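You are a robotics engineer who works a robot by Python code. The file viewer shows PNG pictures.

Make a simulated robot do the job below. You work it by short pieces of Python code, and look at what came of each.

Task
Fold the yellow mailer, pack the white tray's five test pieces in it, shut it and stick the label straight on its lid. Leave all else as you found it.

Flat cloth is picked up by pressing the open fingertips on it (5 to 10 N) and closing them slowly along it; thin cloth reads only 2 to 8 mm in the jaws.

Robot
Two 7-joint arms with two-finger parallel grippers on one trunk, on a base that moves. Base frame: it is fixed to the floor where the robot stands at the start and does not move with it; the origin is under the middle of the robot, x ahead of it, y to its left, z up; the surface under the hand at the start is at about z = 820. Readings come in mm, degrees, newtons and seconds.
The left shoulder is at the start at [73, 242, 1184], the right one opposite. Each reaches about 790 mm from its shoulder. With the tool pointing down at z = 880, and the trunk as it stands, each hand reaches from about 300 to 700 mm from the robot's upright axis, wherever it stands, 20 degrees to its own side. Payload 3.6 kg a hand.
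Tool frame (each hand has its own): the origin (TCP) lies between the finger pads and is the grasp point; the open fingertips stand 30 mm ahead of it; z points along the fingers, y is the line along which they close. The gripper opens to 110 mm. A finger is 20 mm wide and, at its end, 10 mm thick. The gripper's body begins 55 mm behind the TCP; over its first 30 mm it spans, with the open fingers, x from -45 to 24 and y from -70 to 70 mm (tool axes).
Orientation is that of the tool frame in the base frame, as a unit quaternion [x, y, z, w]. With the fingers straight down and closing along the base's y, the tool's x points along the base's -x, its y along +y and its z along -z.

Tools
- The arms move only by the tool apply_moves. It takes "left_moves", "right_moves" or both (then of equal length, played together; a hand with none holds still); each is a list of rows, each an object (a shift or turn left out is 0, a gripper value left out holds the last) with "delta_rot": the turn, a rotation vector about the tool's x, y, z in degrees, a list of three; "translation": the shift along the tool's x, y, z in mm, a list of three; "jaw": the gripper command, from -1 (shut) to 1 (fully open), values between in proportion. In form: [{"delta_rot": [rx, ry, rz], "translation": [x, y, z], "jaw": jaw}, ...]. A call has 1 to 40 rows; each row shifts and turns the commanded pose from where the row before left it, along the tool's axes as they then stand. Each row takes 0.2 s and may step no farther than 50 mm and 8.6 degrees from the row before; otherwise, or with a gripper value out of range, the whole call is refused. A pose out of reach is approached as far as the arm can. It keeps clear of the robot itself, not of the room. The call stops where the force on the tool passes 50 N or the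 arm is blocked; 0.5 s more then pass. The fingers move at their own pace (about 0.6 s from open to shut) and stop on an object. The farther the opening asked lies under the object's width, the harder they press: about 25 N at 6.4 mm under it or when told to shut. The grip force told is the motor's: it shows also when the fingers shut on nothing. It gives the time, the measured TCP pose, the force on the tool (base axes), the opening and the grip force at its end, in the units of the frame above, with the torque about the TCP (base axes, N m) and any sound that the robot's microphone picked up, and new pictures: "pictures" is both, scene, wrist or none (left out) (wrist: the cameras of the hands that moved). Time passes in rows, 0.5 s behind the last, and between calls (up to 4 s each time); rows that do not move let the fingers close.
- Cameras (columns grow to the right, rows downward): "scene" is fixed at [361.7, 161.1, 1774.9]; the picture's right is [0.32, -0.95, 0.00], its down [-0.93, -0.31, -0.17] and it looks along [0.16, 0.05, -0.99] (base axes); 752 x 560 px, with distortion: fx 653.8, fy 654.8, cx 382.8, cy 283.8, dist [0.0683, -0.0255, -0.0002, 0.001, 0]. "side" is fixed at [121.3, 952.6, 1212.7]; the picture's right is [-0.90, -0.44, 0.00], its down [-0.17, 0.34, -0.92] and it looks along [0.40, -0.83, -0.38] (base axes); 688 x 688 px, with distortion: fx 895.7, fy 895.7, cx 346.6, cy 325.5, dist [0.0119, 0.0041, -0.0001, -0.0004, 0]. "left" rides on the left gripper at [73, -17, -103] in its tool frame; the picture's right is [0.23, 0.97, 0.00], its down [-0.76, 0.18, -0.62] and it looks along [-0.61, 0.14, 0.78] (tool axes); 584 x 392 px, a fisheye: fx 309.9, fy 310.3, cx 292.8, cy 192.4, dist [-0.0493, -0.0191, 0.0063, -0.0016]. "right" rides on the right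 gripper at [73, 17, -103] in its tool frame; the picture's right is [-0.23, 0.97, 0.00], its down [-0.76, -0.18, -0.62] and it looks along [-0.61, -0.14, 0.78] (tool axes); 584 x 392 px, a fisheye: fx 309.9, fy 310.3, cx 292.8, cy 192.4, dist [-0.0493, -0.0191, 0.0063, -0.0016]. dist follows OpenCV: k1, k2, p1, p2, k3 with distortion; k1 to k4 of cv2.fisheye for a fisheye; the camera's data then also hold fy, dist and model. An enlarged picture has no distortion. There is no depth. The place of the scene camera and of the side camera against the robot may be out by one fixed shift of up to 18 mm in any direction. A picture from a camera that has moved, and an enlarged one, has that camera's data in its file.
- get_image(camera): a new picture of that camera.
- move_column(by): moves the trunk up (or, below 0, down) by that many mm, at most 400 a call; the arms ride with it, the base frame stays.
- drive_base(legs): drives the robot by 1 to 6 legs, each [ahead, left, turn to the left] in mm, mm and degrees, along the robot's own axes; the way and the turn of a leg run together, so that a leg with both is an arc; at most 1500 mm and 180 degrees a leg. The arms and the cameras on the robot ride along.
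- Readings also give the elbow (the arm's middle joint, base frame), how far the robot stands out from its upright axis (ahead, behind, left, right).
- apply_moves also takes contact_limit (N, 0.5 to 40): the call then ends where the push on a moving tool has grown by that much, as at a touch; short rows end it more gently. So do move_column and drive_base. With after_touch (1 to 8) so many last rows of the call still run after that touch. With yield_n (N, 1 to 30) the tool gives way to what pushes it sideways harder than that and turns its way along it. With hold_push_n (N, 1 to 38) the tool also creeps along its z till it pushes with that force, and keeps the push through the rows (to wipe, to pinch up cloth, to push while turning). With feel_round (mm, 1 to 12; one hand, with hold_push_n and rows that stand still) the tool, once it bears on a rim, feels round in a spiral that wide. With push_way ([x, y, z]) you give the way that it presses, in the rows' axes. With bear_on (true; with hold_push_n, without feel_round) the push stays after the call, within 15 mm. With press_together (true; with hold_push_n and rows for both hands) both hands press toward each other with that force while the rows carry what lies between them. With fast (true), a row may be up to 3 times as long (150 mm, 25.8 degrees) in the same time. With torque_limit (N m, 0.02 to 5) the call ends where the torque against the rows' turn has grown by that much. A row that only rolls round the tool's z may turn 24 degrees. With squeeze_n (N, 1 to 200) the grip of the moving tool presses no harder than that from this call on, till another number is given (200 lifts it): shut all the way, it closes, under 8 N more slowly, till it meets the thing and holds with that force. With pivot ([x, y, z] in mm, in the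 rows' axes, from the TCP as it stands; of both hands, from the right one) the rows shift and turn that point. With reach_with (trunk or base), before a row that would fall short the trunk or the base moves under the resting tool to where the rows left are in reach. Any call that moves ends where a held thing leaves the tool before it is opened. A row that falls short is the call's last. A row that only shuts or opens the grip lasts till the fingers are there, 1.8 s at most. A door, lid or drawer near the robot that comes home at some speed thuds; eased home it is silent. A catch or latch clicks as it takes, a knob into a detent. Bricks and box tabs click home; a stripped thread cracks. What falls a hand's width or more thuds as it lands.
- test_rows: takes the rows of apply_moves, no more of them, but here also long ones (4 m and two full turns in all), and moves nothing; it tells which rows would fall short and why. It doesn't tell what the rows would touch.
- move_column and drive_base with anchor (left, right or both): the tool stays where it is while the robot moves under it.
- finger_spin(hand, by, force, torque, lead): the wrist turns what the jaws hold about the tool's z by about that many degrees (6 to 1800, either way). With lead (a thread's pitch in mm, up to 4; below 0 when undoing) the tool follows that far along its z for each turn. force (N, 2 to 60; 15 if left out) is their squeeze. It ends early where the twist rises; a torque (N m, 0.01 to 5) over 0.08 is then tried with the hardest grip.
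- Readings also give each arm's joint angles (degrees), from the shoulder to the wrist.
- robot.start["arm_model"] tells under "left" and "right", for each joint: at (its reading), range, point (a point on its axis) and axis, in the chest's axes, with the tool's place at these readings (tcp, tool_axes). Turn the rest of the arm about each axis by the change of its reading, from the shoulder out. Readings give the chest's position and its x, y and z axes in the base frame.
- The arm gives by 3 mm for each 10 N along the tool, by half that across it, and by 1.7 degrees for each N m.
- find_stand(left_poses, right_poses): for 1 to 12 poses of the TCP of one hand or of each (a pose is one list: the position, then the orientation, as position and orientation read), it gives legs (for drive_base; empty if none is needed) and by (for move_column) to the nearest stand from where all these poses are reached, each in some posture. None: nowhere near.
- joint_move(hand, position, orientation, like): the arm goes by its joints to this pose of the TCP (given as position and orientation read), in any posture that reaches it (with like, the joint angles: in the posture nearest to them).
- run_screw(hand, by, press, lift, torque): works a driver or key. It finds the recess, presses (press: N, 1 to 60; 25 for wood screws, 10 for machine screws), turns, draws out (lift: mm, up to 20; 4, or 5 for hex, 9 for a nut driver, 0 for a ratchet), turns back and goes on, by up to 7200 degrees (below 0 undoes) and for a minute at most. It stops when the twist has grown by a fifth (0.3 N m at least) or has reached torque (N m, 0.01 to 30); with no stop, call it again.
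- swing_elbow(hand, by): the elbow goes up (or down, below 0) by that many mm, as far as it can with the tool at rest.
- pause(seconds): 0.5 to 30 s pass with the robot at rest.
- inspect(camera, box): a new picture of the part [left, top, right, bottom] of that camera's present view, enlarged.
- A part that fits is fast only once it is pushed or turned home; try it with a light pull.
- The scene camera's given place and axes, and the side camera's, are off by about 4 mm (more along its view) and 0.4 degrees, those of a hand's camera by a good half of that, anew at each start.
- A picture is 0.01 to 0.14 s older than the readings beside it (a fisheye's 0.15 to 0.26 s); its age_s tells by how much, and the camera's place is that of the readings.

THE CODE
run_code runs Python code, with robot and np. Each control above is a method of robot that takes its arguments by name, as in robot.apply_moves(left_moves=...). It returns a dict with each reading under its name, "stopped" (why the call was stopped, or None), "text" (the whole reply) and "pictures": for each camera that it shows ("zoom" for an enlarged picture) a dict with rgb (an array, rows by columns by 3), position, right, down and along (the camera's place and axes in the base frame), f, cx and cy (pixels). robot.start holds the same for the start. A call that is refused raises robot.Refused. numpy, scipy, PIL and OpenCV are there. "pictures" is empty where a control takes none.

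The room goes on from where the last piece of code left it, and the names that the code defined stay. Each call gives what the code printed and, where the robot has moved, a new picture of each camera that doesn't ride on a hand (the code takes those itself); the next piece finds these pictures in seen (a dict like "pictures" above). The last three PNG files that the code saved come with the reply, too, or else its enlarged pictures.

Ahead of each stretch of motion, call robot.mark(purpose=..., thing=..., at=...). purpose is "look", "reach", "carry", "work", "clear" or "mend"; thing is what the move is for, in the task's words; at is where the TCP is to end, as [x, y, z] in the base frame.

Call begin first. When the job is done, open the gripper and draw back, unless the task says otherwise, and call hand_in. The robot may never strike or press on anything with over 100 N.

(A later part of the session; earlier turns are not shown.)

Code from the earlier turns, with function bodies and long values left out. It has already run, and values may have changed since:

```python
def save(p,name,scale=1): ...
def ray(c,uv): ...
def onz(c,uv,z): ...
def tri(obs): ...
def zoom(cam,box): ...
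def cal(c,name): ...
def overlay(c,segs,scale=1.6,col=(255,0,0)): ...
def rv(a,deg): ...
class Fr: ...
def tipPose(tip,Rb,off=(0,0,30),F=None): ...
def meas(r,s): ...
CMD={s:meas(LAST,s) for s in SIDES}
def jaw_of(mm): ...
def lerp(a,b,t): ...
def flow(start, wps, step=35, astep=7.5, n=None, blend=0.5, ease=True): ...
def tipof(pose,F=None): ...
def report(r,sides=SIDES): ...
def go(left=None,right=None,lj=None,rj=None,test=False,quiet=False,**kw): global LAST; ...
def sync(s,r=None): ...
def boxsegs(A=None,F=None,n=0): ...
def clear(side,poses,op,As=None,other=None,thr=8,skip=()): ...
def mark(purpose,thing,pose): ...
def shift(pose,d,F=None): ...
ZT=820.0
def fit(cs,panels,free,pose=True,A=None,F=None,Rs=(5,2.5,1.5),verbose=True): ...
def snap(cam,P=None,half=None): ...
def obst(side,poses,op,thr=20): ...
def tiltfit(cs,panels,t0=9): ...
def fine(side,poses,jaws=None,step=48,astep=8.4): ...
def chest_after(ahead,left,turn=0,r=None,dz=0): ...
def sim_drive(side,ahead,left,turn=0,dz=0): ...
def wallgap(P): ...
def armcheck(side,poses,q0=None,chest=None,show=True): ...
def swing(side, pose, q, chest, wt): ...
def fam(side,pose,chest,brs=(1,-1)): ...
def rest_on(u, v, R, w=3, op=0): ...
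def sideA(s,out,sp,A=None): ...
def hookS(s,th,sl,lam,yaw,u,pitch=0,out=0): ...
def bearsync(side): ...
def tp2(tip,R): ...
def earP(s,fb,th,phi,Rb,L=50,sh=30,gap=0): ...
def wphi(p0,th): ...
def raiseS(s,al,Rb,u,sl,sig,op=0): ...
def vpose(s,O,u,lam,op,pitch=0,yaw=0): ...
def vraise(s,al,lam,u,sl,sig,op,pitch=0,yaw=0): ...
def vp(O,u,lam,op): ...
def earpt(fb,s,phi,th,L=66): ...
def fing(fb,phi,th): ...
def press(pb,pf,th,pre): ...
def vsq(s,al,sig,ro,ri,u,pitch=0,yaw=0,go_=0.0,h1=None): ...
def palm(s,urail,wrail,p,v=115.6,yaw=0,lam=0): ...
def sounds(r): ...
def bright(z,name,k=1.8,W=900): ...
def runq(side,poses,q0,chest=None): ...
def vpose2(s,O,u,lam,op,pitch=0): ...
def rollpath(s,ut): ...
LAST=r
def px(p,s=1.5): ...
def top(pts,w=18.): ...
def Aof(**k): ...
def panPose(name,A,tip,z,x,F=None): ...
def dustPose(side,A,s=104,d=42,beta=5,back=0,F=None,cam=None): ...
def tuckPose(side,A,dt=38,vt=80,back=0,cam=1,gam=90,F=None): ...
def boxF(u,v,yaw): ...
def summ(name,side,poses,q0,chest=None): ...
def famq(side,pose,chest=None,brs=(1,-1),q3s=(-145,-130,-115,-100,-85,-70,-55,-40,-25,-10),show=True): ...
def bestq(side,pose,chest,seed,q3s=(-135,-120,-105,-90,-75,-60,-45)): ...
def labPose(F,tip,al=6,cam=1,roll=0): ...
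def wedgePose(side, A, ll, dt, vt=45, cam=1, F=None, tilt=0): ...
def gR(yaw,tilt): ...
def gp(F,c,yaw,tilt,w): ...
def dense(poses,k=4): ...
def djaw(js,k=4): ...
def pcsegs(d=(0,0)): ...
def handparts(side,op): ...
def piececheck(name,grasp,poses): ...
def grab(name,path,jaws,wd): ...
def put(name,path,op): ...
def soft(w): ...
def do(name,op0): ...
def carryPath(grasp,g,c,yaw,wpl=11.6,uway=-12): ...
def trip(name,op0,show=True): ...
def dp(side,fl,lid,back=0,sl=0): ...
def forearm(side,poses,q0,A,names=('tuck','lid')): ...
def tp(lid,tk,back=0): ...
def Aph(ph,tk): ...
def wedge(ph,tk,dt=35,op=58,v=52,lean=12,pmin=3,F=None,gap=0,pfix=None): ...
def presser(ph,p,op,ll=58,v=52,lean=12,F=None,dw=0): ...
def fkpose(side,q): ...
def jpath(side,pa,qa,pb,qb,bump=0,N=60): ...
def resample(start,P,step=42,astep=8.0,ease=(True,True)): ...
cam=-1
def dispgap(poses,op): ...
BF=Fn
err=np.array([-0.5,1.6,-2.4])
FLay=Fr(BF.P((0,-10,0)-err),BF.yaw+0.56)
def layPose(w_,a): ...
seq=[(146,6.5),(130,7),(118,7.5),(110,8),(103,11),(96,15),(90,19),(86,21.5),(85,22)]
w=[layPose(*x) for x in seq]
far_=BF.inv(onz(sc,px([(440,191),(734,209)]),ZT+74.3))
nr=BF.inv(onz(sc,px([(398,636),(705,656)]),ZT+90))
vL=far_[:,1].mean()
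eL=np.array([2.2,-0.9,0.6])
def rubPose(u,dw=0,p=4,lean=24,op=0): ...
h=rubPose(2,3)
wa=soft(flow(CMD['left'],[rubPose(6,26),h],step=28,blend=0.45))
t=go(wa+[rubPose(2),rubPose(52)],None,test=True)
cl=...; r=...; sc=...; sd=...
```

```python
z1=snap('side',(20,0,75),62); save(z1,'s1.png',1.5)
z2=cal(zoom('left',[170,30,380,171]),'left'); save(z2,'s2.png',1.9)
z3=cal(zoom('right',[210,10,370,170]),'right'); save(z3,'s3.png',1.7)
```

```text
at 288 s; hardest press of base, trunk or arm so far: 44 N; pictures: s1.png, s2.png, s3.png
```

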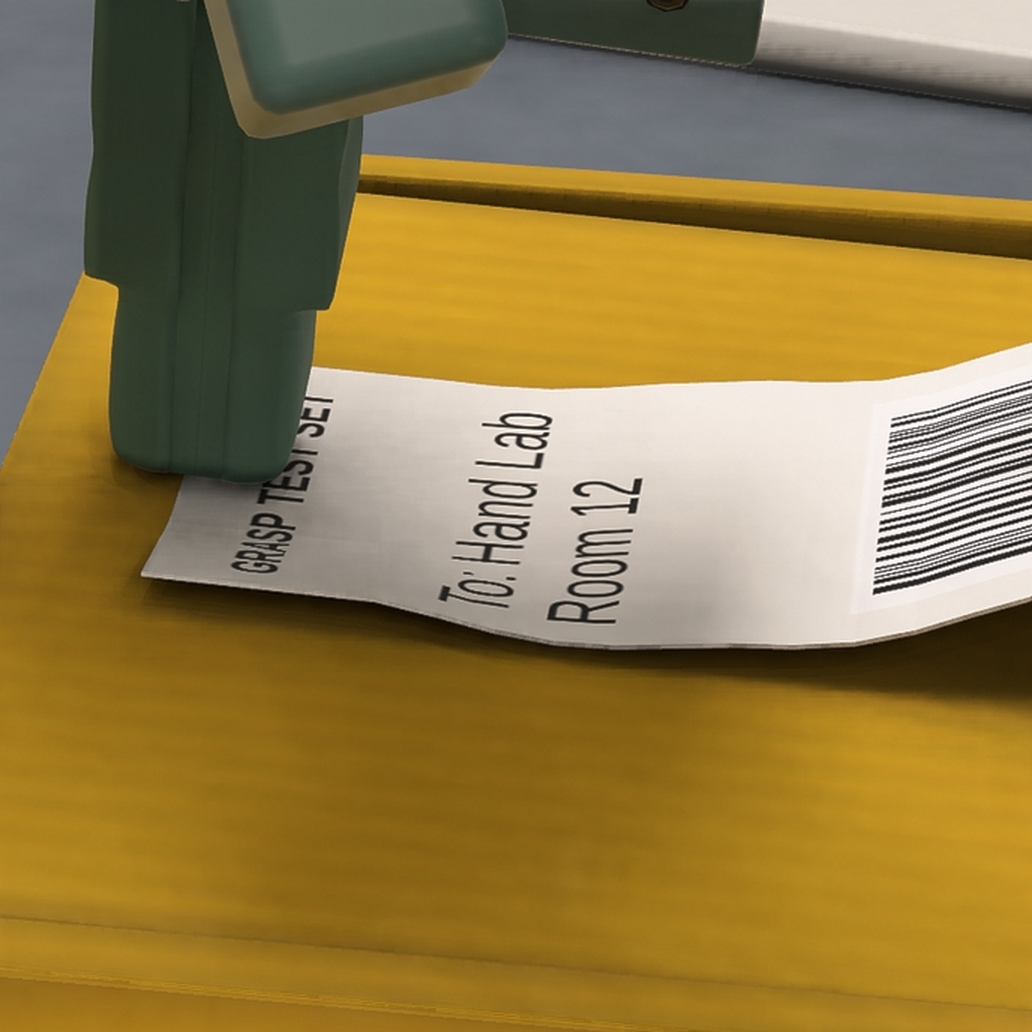

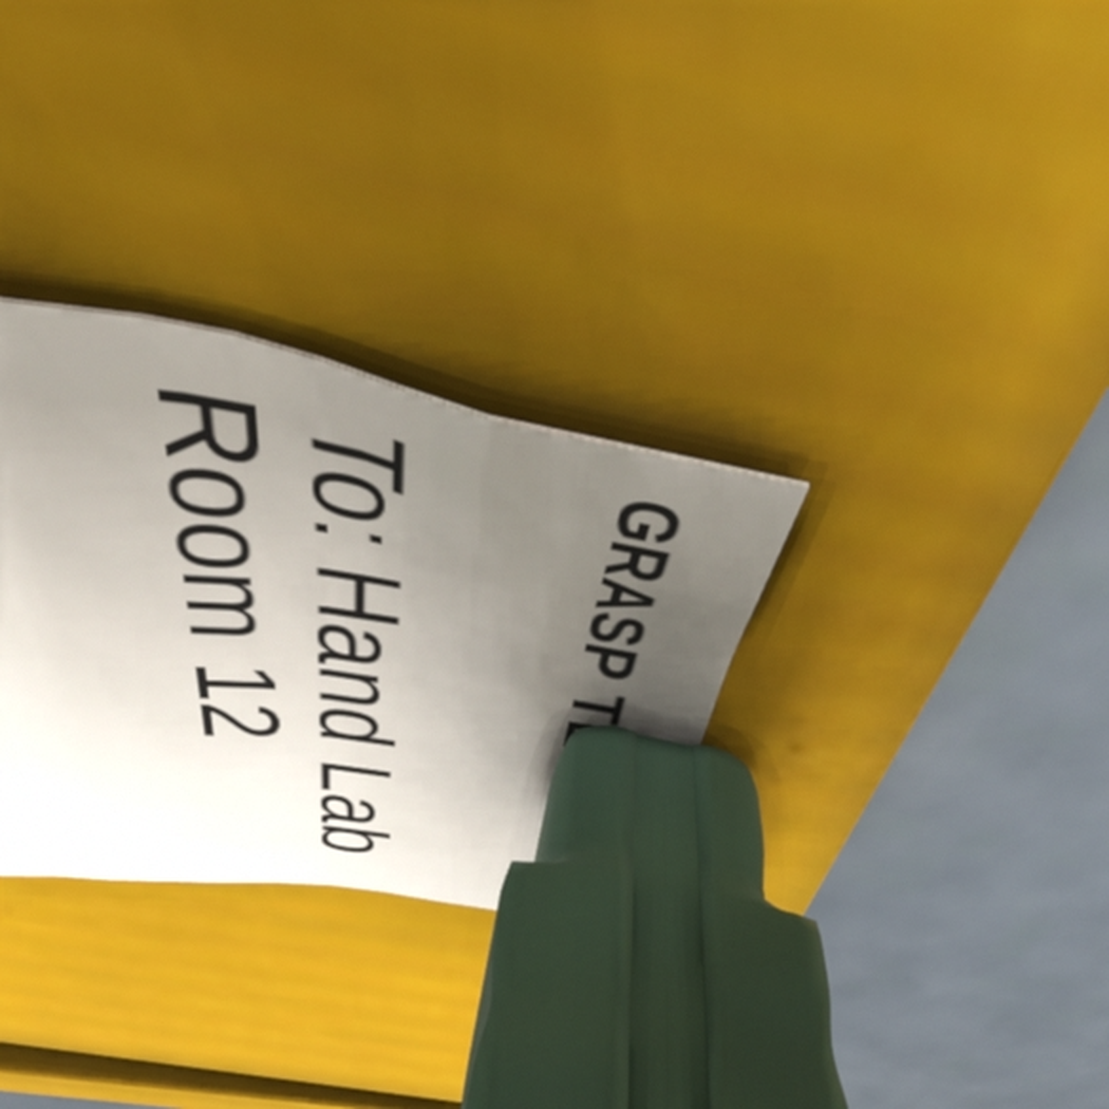

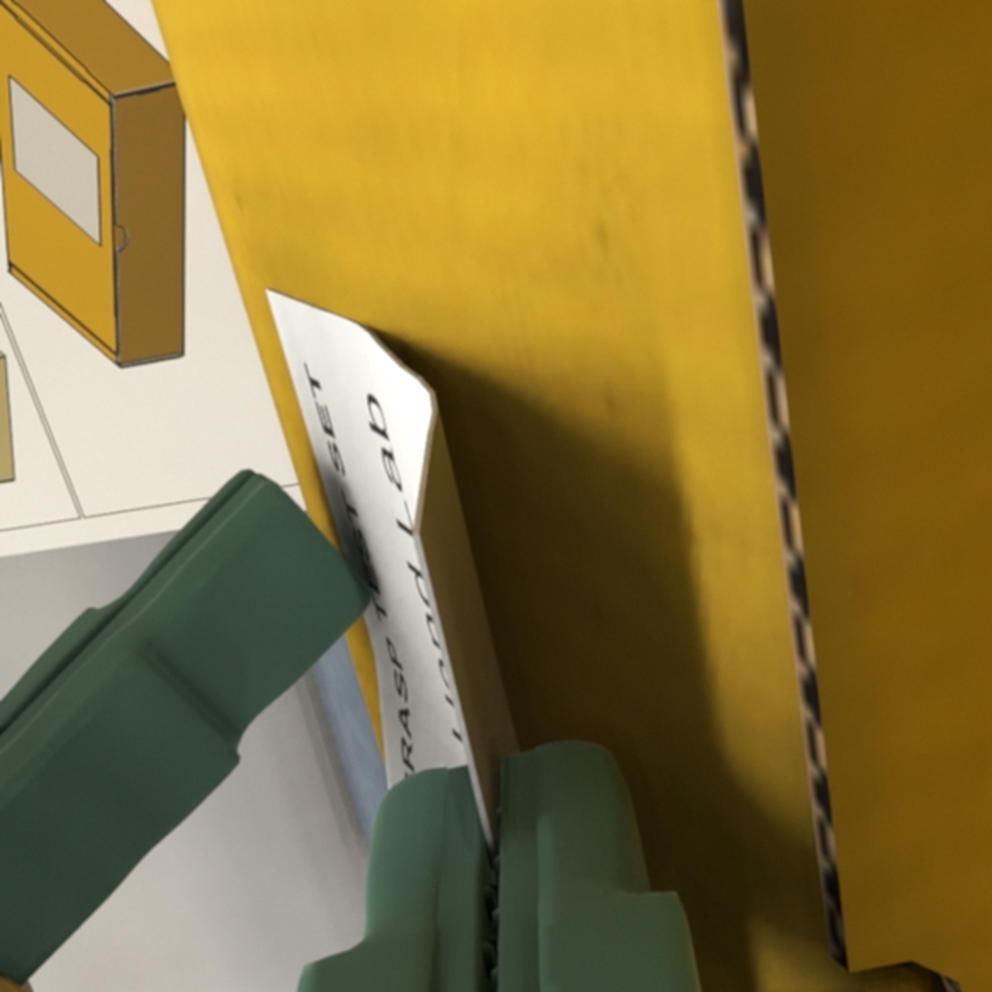

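```python
P,e=tri([(z1,px((143,574))),(z2,px((808,484),1.9))]); print('farL',BF.inv(P).round(1),np.round(e,1))
for b in [(143,574),(260,588),(385,604),(440,618),(500,634),(550,644),(620,648),(700,645),(780,647),(850,645),(900,635),(1030,598)]:
    dd=ray(z1,px(b))[0]; o=np.array(z1['position']); t_=(29.0-BF.inv(o)[1])/(dd@BF.R[:,1]); print(BF.inv(o+dd*t_).round(1)[[0,2]],end=' ')
print()
for b in [(315,367),(430,376),(545,389),(650,385),(760,380),(880,380),(950,366),(1030,344)]:
    dd=ray(z1,px(b))[0]; o=np.array(z1['position']); t_=(-47.0-BF.inv(o)[1])/(dd@BF.R[:,1]); print(BF.inv(o+dd*t_).round(1)[[0,2]],end=' ')
print()
Fn,An=fit([sc,sd,cl],['front','back','outL','outR'],['front'],A=Aof(lid=92.5),F=Fr(BF.P((3,-1.5,0)),BF.yaw),Rs=(3,2,1.5))
for b in [(358,194),(700,227),(1030,259)]:
    dd=ray(z1,px(b))[0]; o=np.array(z1['position']); t_=(-108.5-Fn.inv(o)[1])/(dd@Fn.R[:,1]); print('lid edge',Fn.inv(o+dd*t_).round(1)[[0,2]],end=' ')
overlay(sd,boxsegs(An,Fn),1.4).save('s1.png')
```

```text
farL [60.  27.9 77.1] [2. 2.]
[57.9 77. ] [45.3 76.4] [31.9 75.7] [26.  74.6] [19.5 73.3] [14.1 72.6] [ 6.7 72.8] [-1.7 73.9] [-10.   74.4] [-17.3  75.2] [-22.4  76.8] [-35.5  82.2] 
[47.8 72.5] [34.4 72.4] [21.  71.8] [ 9.  73.3] [-3.5 74.9] [-17.1  76. ] [-24.9  78.3] [-33.7  81.7] 
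fit n {'front': 60, 'back': 0, 'outL': 8, 'outR': 18} med 0.16 d [-0.72 -0.25 -0.25] {'front': np.float64(91.1)} yaw 14.35
lid edge [47.7 71.1] lid edge [ 5.4 69.9] lid edge [-34.8  68.8]
at 288 s; hardest press of base, trunk or arm so far: 44 N; pictures: s1.png
```

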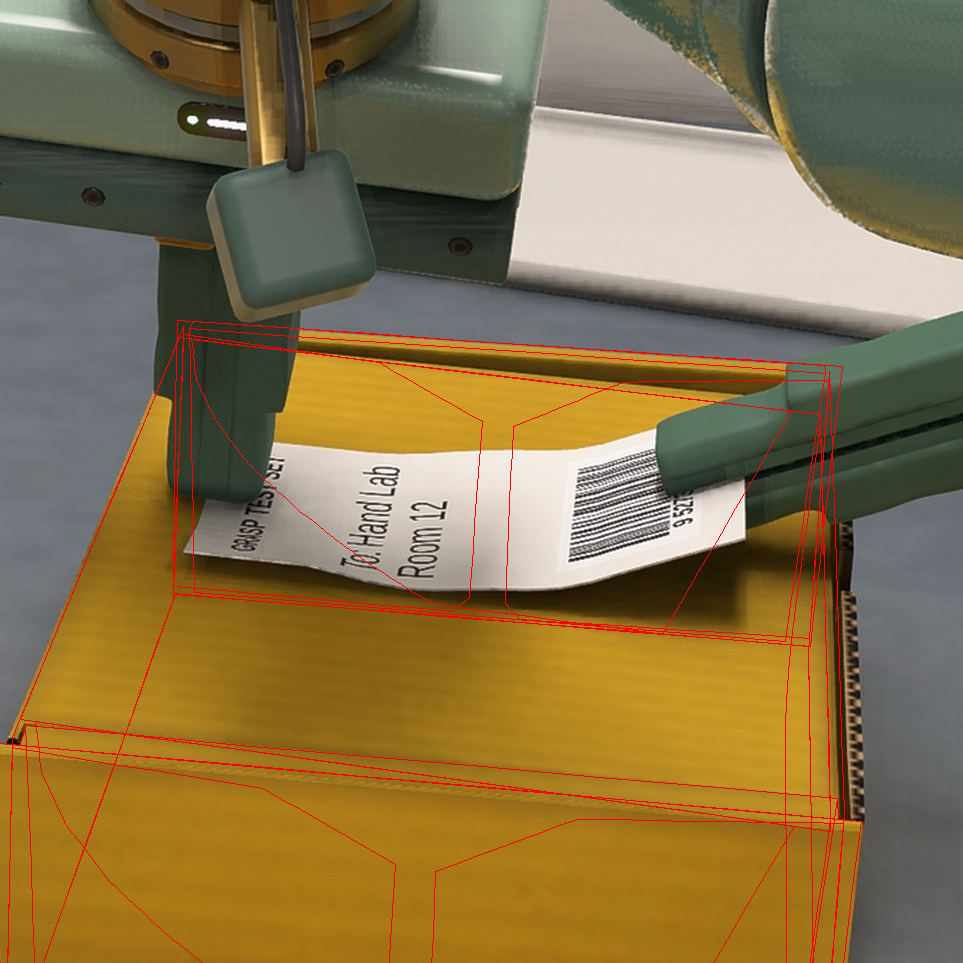

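```python
sync('left'); l0=CMD['left']; r0=CMD['right']
def dabPose(u,v,dw=0,op=28,lean=20,p=-1.6):
    return tipPose(np.array([u,v,71.9+u*0.028+dw])-np.array([2.7,-0.8,0]),rv([0,1,0],-p)@gR(-90,lean),off=(10,0,30))
hl=dabPose(19.5,16,12)
wl=[shift(l0,(0,0,6)),lerp(shift(l0,(0,0,12)),hl,0.5),lerp(shift(l0,(0,0,12)),hl,0.9),hl,hl]
wr=[r0,r0,shift(r0,(-1.5,0,-1)),shift(r0,(-3,0,-2)),shift(r0,(-3,0,-2))]
clear('left',wl[1:],28,Aof(lid=91.1),thr=8,other=(r0,0))
scA=sc; sdA=sd
mark('work','label: light pull to check that it has stuck',wr[-1])
r=go(wl,wr,[None,None,jaw_of(28)])
sc=snap('scene',(0,-8,80),110); save(sc,'s1.png',1.5); sd=snap('side',(0,0,85),110); save(sd,'s2.png',1.4); cl=snap('left'); save(cl,'s3.png',1.6)
```

```text
clear left {'hand': (27.2, 2)}
  left tip [16.2  9.  84.2] err [-0.7  1.5 -3.6] 0.3 deg F [0.8 0.9 0.6] T [ 0.01  0.01 -0.03] open 28.0 grip 0.0 q [77.0, -0.1, -66.6, 63.1, 101.4, -99.7, 1.7]
  right tip [-40.7 -12.4  83. ] err [-0.  -0.5 -2.3] 0.0 deg F [ 0.2 -0.9 -0.6] T [ 0.02  0.   -0.01] open 0.0 grip 24.8 q [67.4, 37.5, -102.2, 128.2, 17.3, -107.5, 41.6]
  stopped: None ['time: 289.0', "left joints allow a turn about the tool's z of: [170.0, -170.0]", "right joints allow a turn about the tool's z of: [230.0, -260.0]", 'hardest press of base, trunk or arm so far: 44 N', 'stops so far: 2, the hardest at 62 N']
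at 289 s; hardest press of base, trunk or arm so far: 44 N; pictures: scene, side, s1.png, s2.png, s3.png
```

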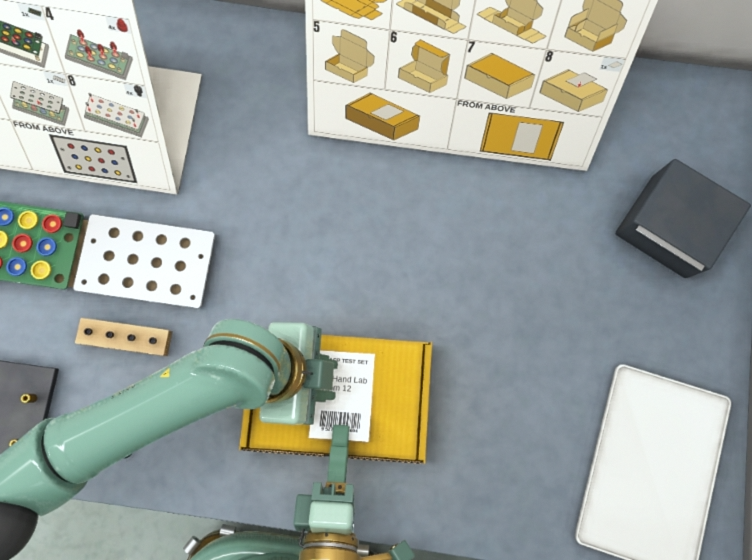

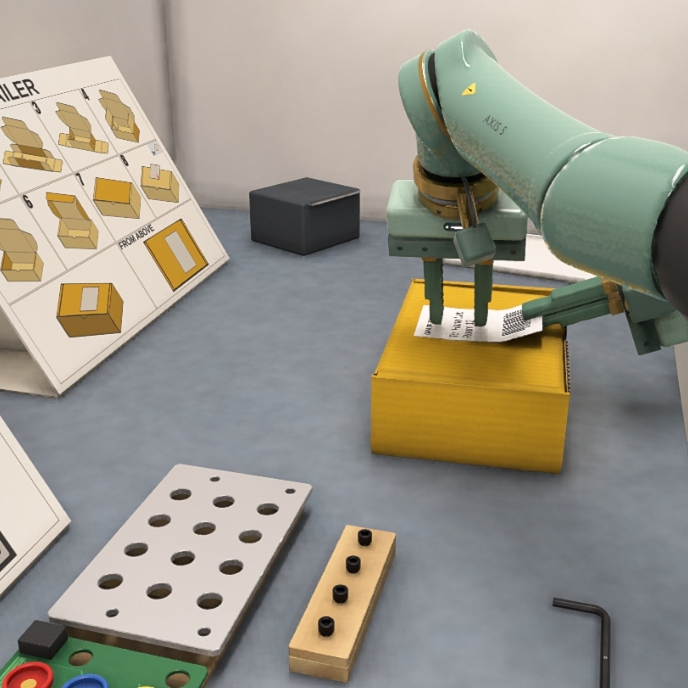

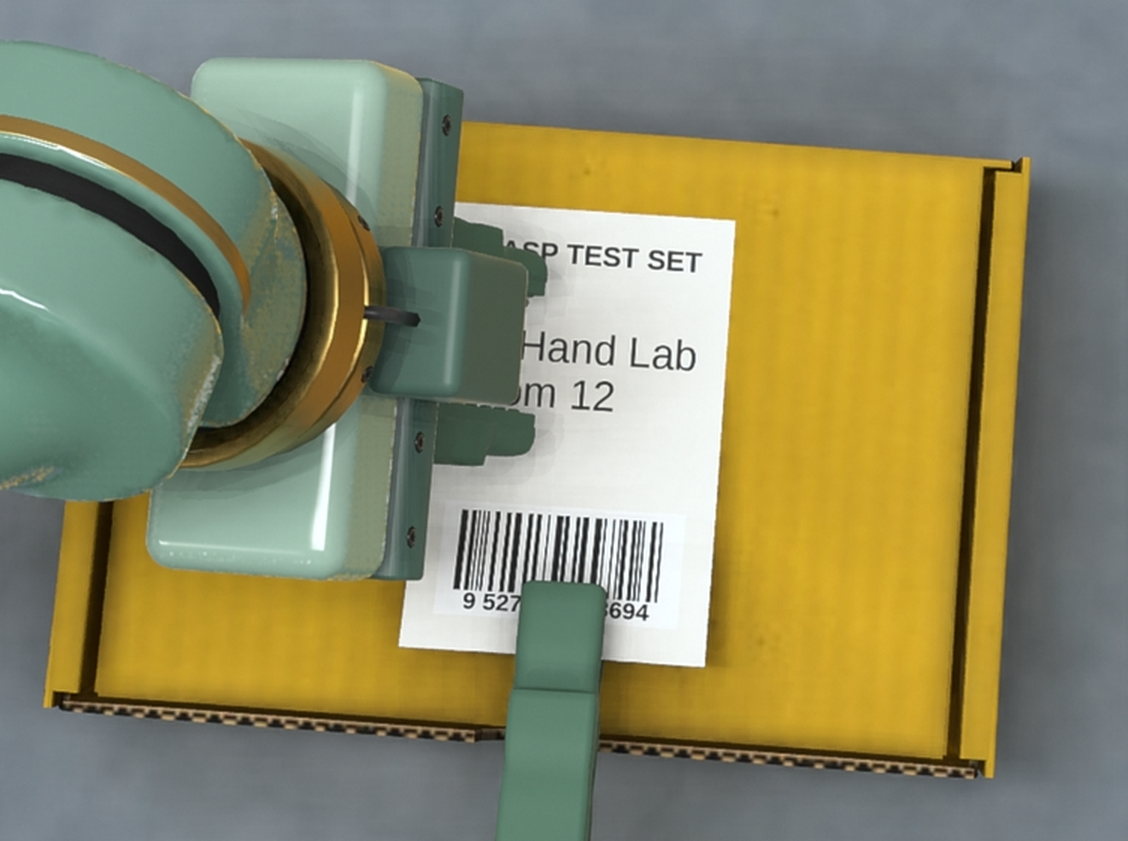

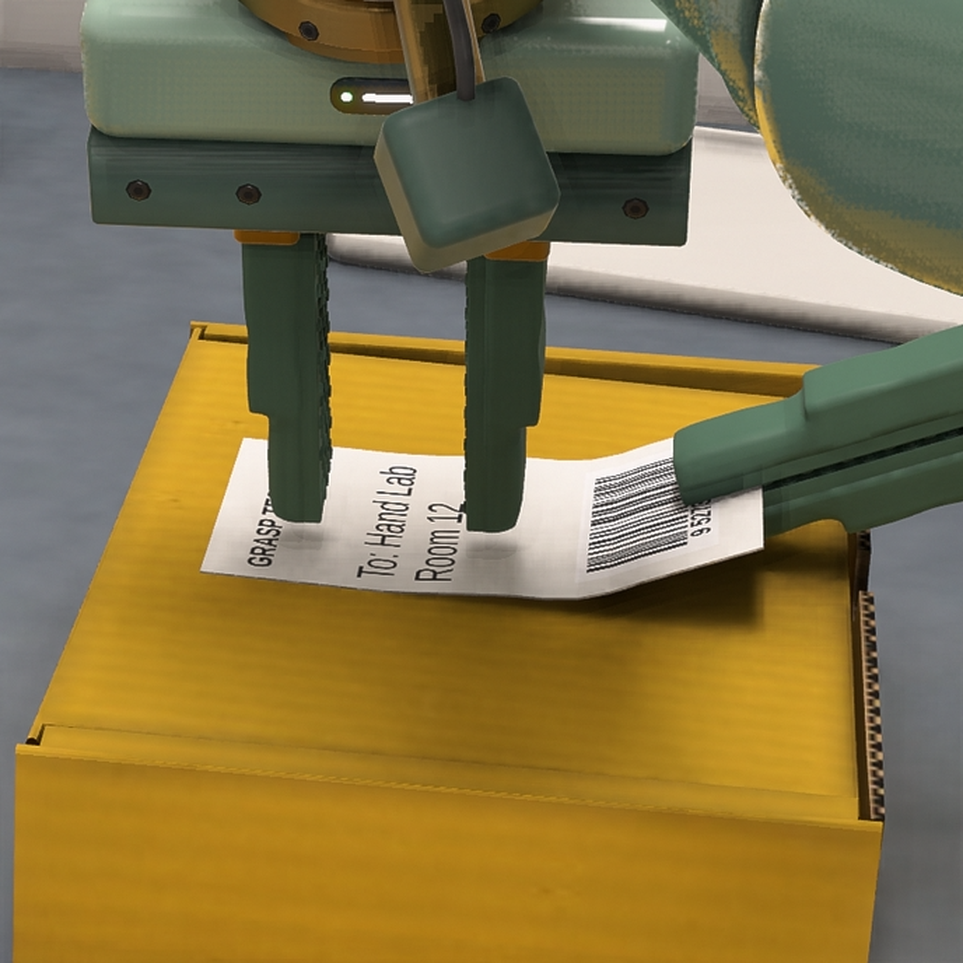

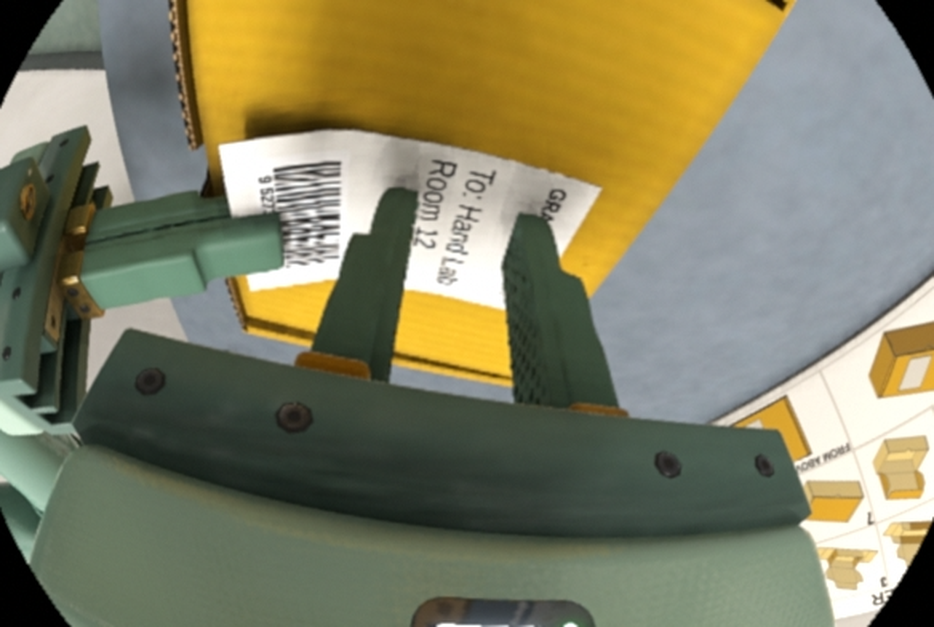

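```python
sync('left')
c_=BF.inv(onz(sc,px([(735,220)]),ZT+73.6))[0]; print('far right corner',c_.round(1))
uC=c_[0]-57; vC=c_[1]+38-1.0
def dabPose(u,v,dw=0,op=28,lean=20,p=-1.6):
    return tipPose(np.array([u,v,72.6+u*0.028+dw]),rv([0,1,0],-p)@gR(-90,lean),off=(10,0,30))
r0=CMD['right']; r1=shift(r0,(0,0,2))
rest=labPose(BF,(-10,-235,175),35,cam)
wr=[r1,r1,r1,shift(r1,(-10,0,1.5)),shift(r1,(-28,0,6))]
wr+=flow(wr[-1],[shift(r1,(-48,-10,22)),labPose(BF,(-60,-110,150),28,cam),rest],step=35,astep=7,blend=0.5,ease=False); wr=soft(wr)
jr=[None,None,jaw_of(7)]+[jaw_of(7)]*4+[1.0]*(len(wr)-7)
d1=(uC+19,vC+25)
wl=[CMD['left']]*5+[dabPose(*d1,4),dabPose(*d1,-1),dabPose(*d1,-3)]
clear('right',dense([shift(p,(0,0,-2.3)) for p in wr[2:]]),djaw(jr[2:]),Aof(lid=91.1),thr=8,other=(wl[-1],28)); obst('right',wr,110,thr=40); summ('r','right',wr,np.array(LAST['right_joint angles']))
t=go(wl,wr,None,jr,test=True)
```

```text
far right corner [ 55.  -47.3  73.6]
clear right {('front', 'F+'): (3.9, 1), ('lid', 'f+'): (2.1, 0), ('lid', 'F+'): (7.6, 0), ('tuck', 'F+'): (7.6, 0), 'hand': (27.9, 0), ('front', 'f+'): (5.0, 7)}
obst right {'table': (27.1, 0)}
  r          right n14 margin    0 wall   50 table  126 err 0.000 maxstep   9 elbow w 342 end [ 82.  79. -85. 129.  46. -59.  -7.]
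test 14 rows: every row is in reach
at 289 s; hardest press of base, trunk or arm so far: 44 N; pictures: scene, side
```

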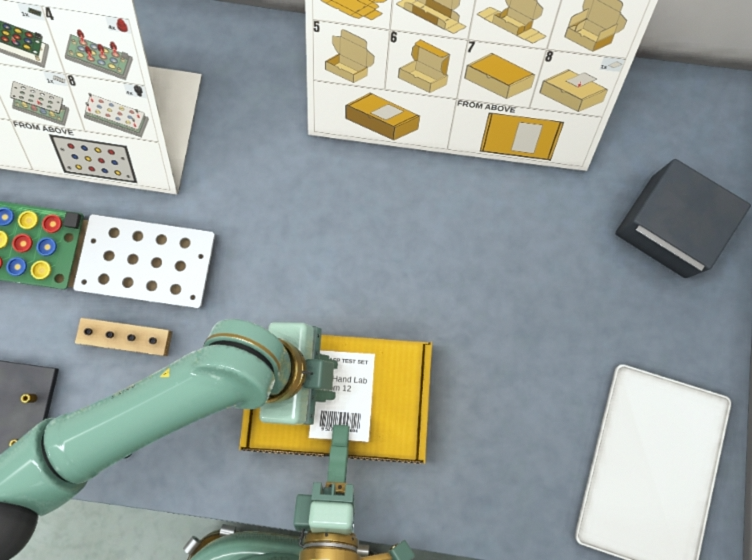

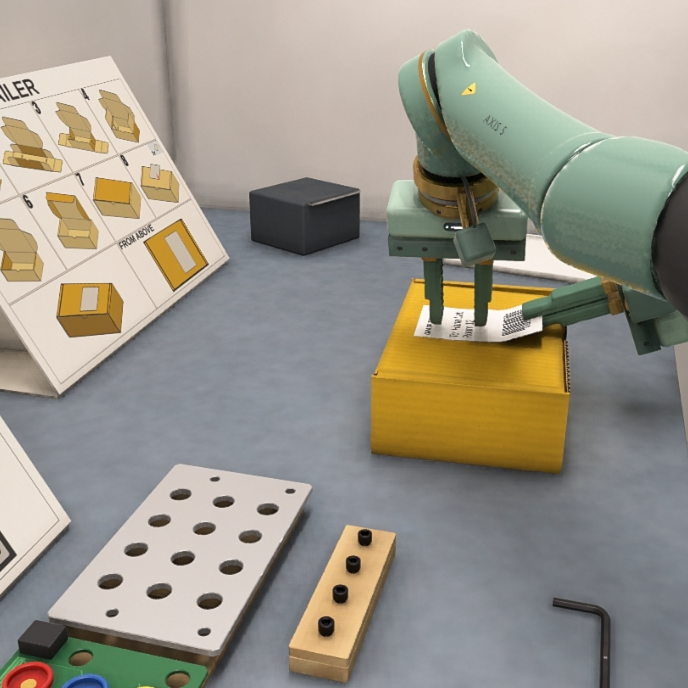

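```python
rest=labPose(BF,(10,-235,155),30,cam)
wr=[r1,r1,r1,shift(r1,(-10,0,1.5)),shift(r1,(-25,0,5))]
wr+=flow(wr[-1],[labPose(BF,(-68,-55,108),22,cam),labPose(BF,(-35,-135,132),25,cam),rest],step=35,astep=7,blend=0.5,ease=False); wr=soft(wr)
jr=[None,None,jaw_of(7)]+[jaw_of(7)]*6+[1.0]*(len(wr)-9)
clear('right',dense([shift(p,(0,0,-2.3)) for p in wr[2:]]),djaw(jr[2:]),Aof(lid=91.1),thr=8,other=(wl[-1],28)); summ('r','right',wr,np.array(LAST['right_joint angles']))
clear('right',dense([shift(p,(0,0,-2.3)) for p in wr[7:]]),110,Aof(lid=91.1),thr=8)
t=go(wl,wr,None,jr,test=True); print([tuple(tipof(p).round(0).astype(int).tolist()) for p in wr])
```

```text
clear right {('front', 'F+'): (3.9, 1), ('lid', 'f+'): (2.1, 0), ('lid', 'F+'): (7.6, 0), ('tuck', 'F+'): (7.6, 0), 'hand': (27.9, 0), ('front', 'f+'): (5.2, 7), ('tuck', 'f+'): (7.9, 7), ('earFR', 'f+'): (4.8, 24), ('outR', 'f+'): (1.5, 24), ('spR', 'f+'): (1.5, 24)}
  r          right n14 margin    6 wall   54 table  126 err 0.000 maxstep   9 elbow w 334 end [ 81.  76. -92. 125.  30. -53.   2.]
clear right {('front', 'f+'): (-6.2, 1), ('lid', 'f+'): (-5.5, 1), ('tuck', 'f+'): (-4.5, 0), ('dustR', 'f+'): (-0.9, 2), ('earFR', 'f+'): (-6.2, 1), ('outR', 'f+'): (-6.4, 2), ('spR', 'f+'): (-6.5, 2), ('inR', 'f+'): (-6.5, 1)}
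test 14 rows: every row is in reach
[(-41, -12, 87), (-41, -12, 87), (-41, -12, 87), (-51, -12, 89), (-66, -12, 92), (-67, -41, 103), (-62, -70, 113), (-50, -98, 121), (-39, -125, 129), (-27, -153, 136), (-15, -180, 142), (-2, -208, 149), (6, -227, 153), (10, -235, 155)]
at 289 s; hardest press of base, trunk or arm so far: 44 N; pictures: scene, side
```

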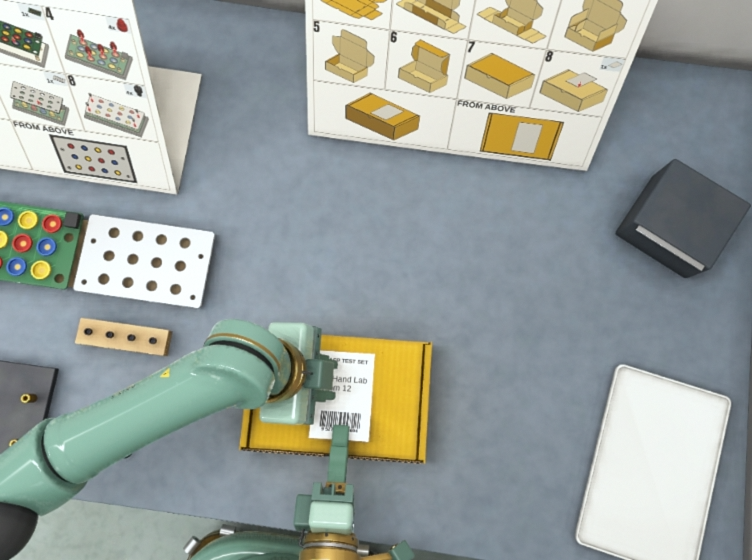

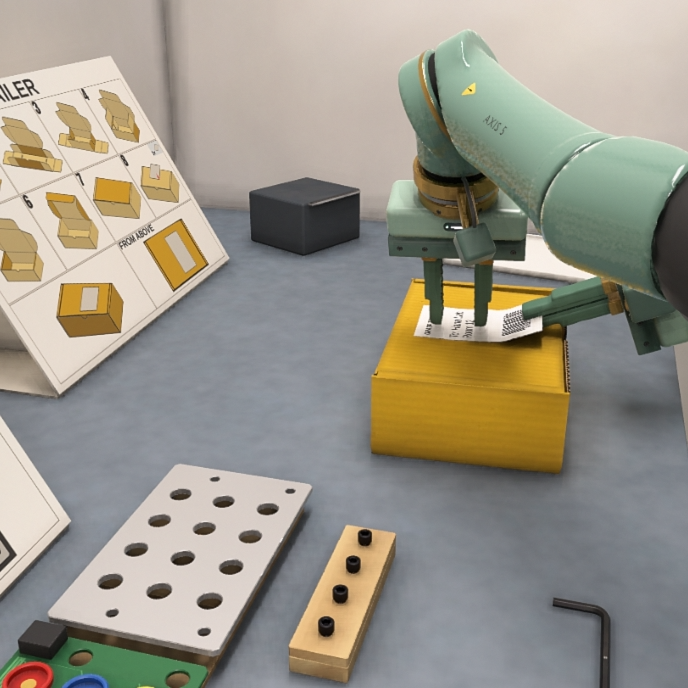

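```python
jr=[None,None,jaw_of(7)]+[jaw_of(7)]*8+[1.0]*(len(wr)-11)
mark('clear','label: let its tab go, the other hand pressing it',rest)
r=go(wl,wr,None,jr); print(sounds(r), r.get('left_mean force'))
sc=snap('scene',(0,-8,80),110); save(sc,'s1.png',1.5); sd=snap('side',(0,0,85),110); save(sd,'s2.png',1.4); cl=snap('left'); save(cl,'s3.png',1.6)
```

```text
left tip [17.1  2.8 77.1] err [-0.2 -2.3  3.5] 0.6 deg F [-0.8 -0.1  5.7] T [-0.02 -0.05  0.  ] open 27.9 grip 0.0 q [76.0, -1.0, -66.4, 61.4, 99.9, -97.8, -0.5]
  right tip [   8.  -235.   153.7] err [-2.1 -0.  -1.5] 0.5 deg F [-0.8 -0.8  0.5] T [-0.02  0.01  0.  ] open 110.2 grip 0.2 q [92.3, 76.2, -104.4, 125.3, 27.0, -52.6, 6.4]
  stopped: None ['time: 292.5', "left joints allow a turn about the tool's z of: [170.0, -200.0]", "right joints allow a turn about the tool's z of: [170.0, -190.0]", 'hardest press of base, trunk or arm so far: 44 N', 'stops so far: 2, the hardest at 62 N']
[] None
at 294 s; hardest press of base, trunk or arm so far: 44 N; pictures: scene, side, s1.png, s2.png, s3.png
```

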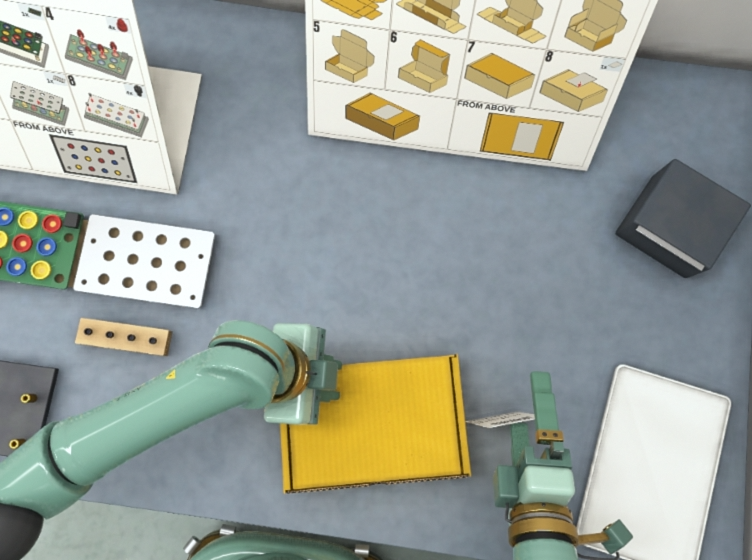

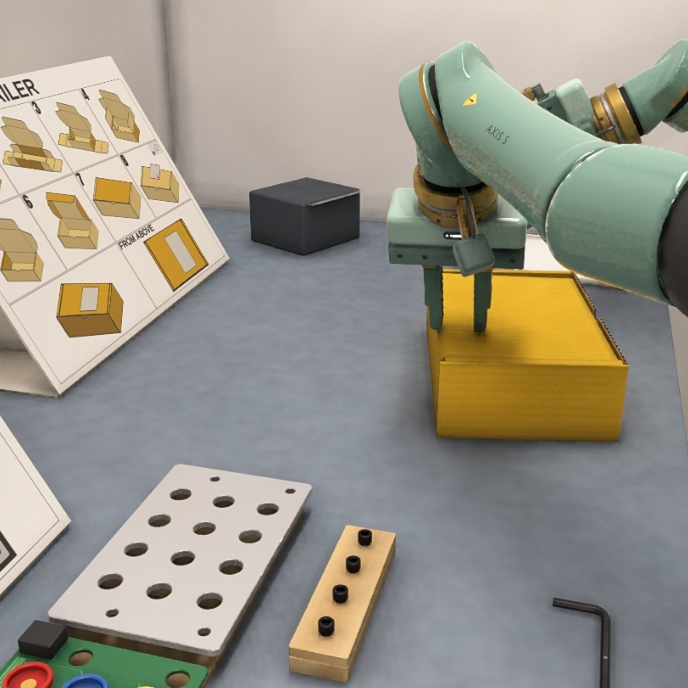

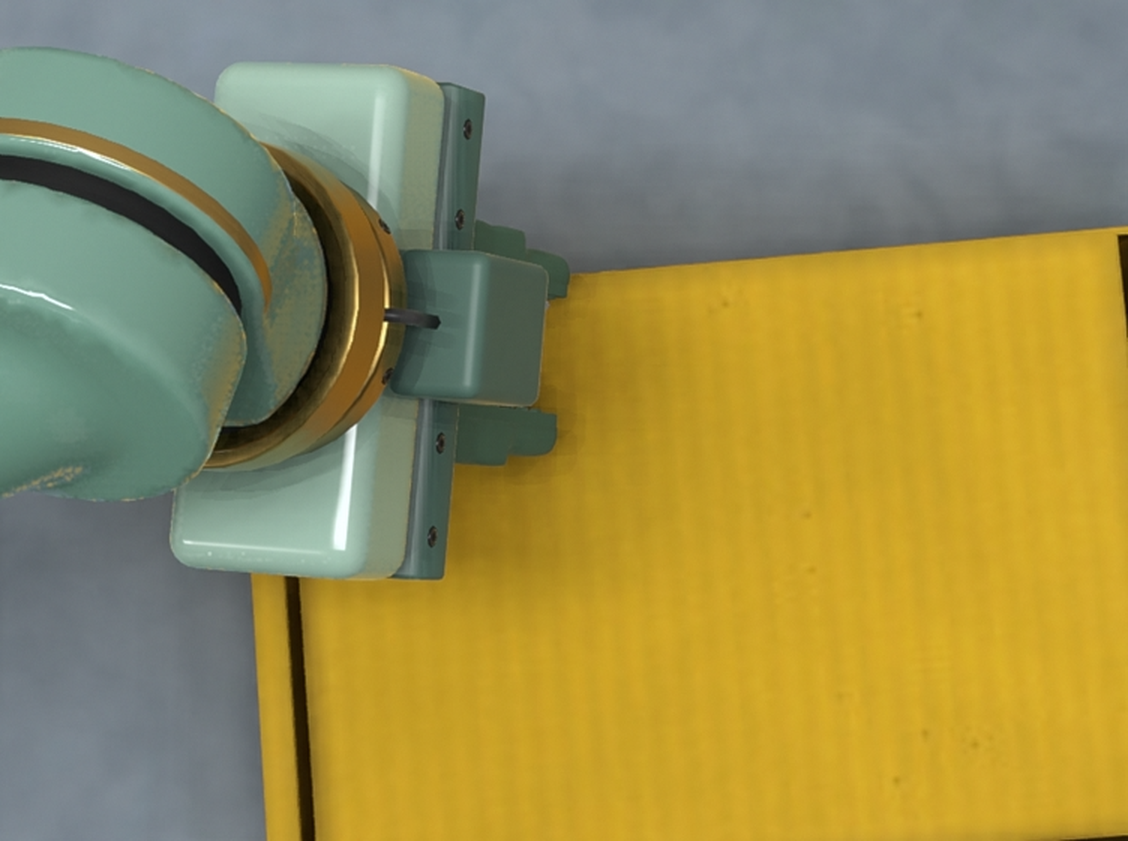

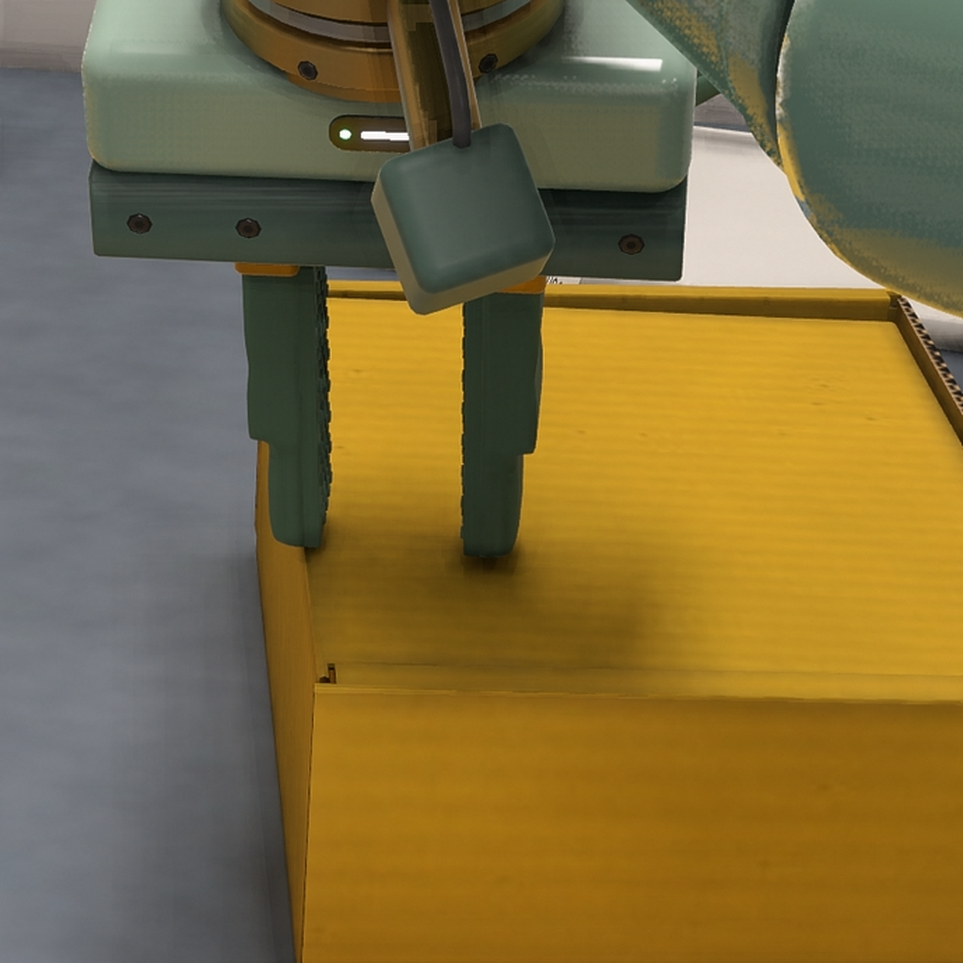

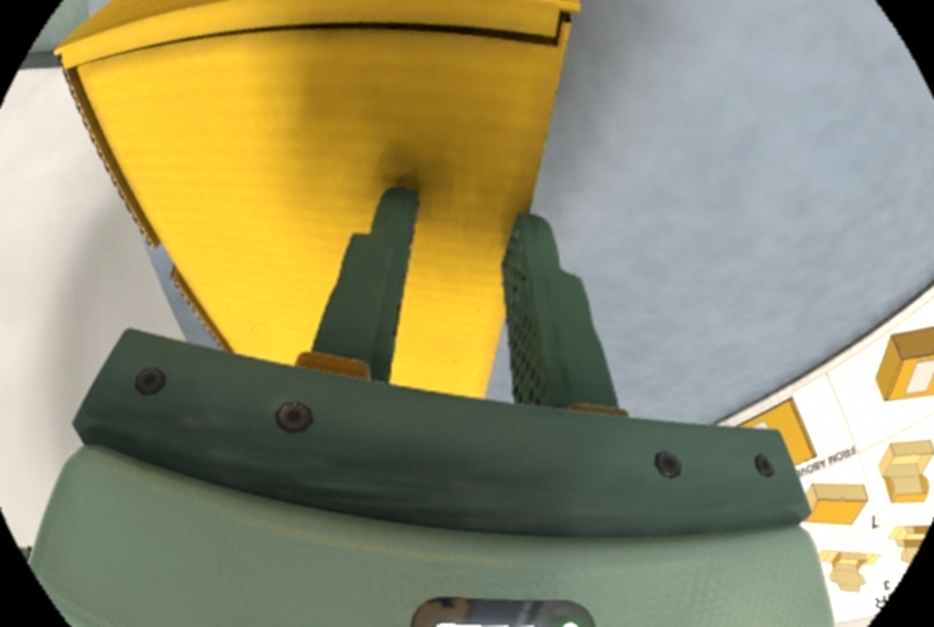

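```python
z1=cal(zoom('scene',[440,355,610,490]),'scene'); save(z1,'s1.png',1.5)
cr=snap('right'); save(cr,'s2.png',1.8)
z2=cal(zoom('side',[440,130,688,378]),'side'); save(z2,'s3.png',1.4)
print(LAST['text'])
```

```text
time: 292.5
left_position: [364.7, 248.6, 925.2]
left_orientation: [0.601, 0.779, -0.117, 0.134]
left_ft_force: [-0.7, -0.3, 5.7]
left_ft_torque: [-0.01, -0.05, 0.0]
left_opening: 27.9
left_grasp_force: 0.0
left_joint angles: [76.0, -1.0, -66.4, 61.4, 99.9, -97.8, -0.5]
left_elbow: [133.1, 499.6, 1076.9]
right_position: [392.7, -0.7, 988.5]
right_orientation: [0.685, -0.527, 0.308, -0.398]
right_ft_force: [-0.6, -1.0, 0.5]
right_ft_torque: [-0.02, 0.0, 0.0]
right_opening: 110.2
right_grasp_force: 0.2
right_joint angles: [92.3, 76.2, -104.4, 125.3, 27.0, -52.6, 6.4]
right_elbow: [73.3, -270.7, 1166.7]
left joints allow a turn about the tool's z of: [170.0, -200.0]
right joints allow a turn about the tool's z of: [170.0, -190.0]
trunk travel left (down, up): [-300.0, 463.0]
robot x, y, heading: [-190.4, 227.0, 10.3]
stands out: [607.0, 320.0, 303.0, 606.0]
chest position: [-137.0, 236.5, 1188.3]
chest axes: [[0.973, 0.1777, -0.1469], [-0.1797, 0.9837, 0.0002], [0.1446, 0.0262, 0.9891]]
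hardest press of base, trunk or arm so far: 44 N
stops so far: 2, the hardest at 62 N
at 300 s; hardest press of base, trunk or arm so far: 44 N; pictures: s1.png, s2.png, s3.png
```

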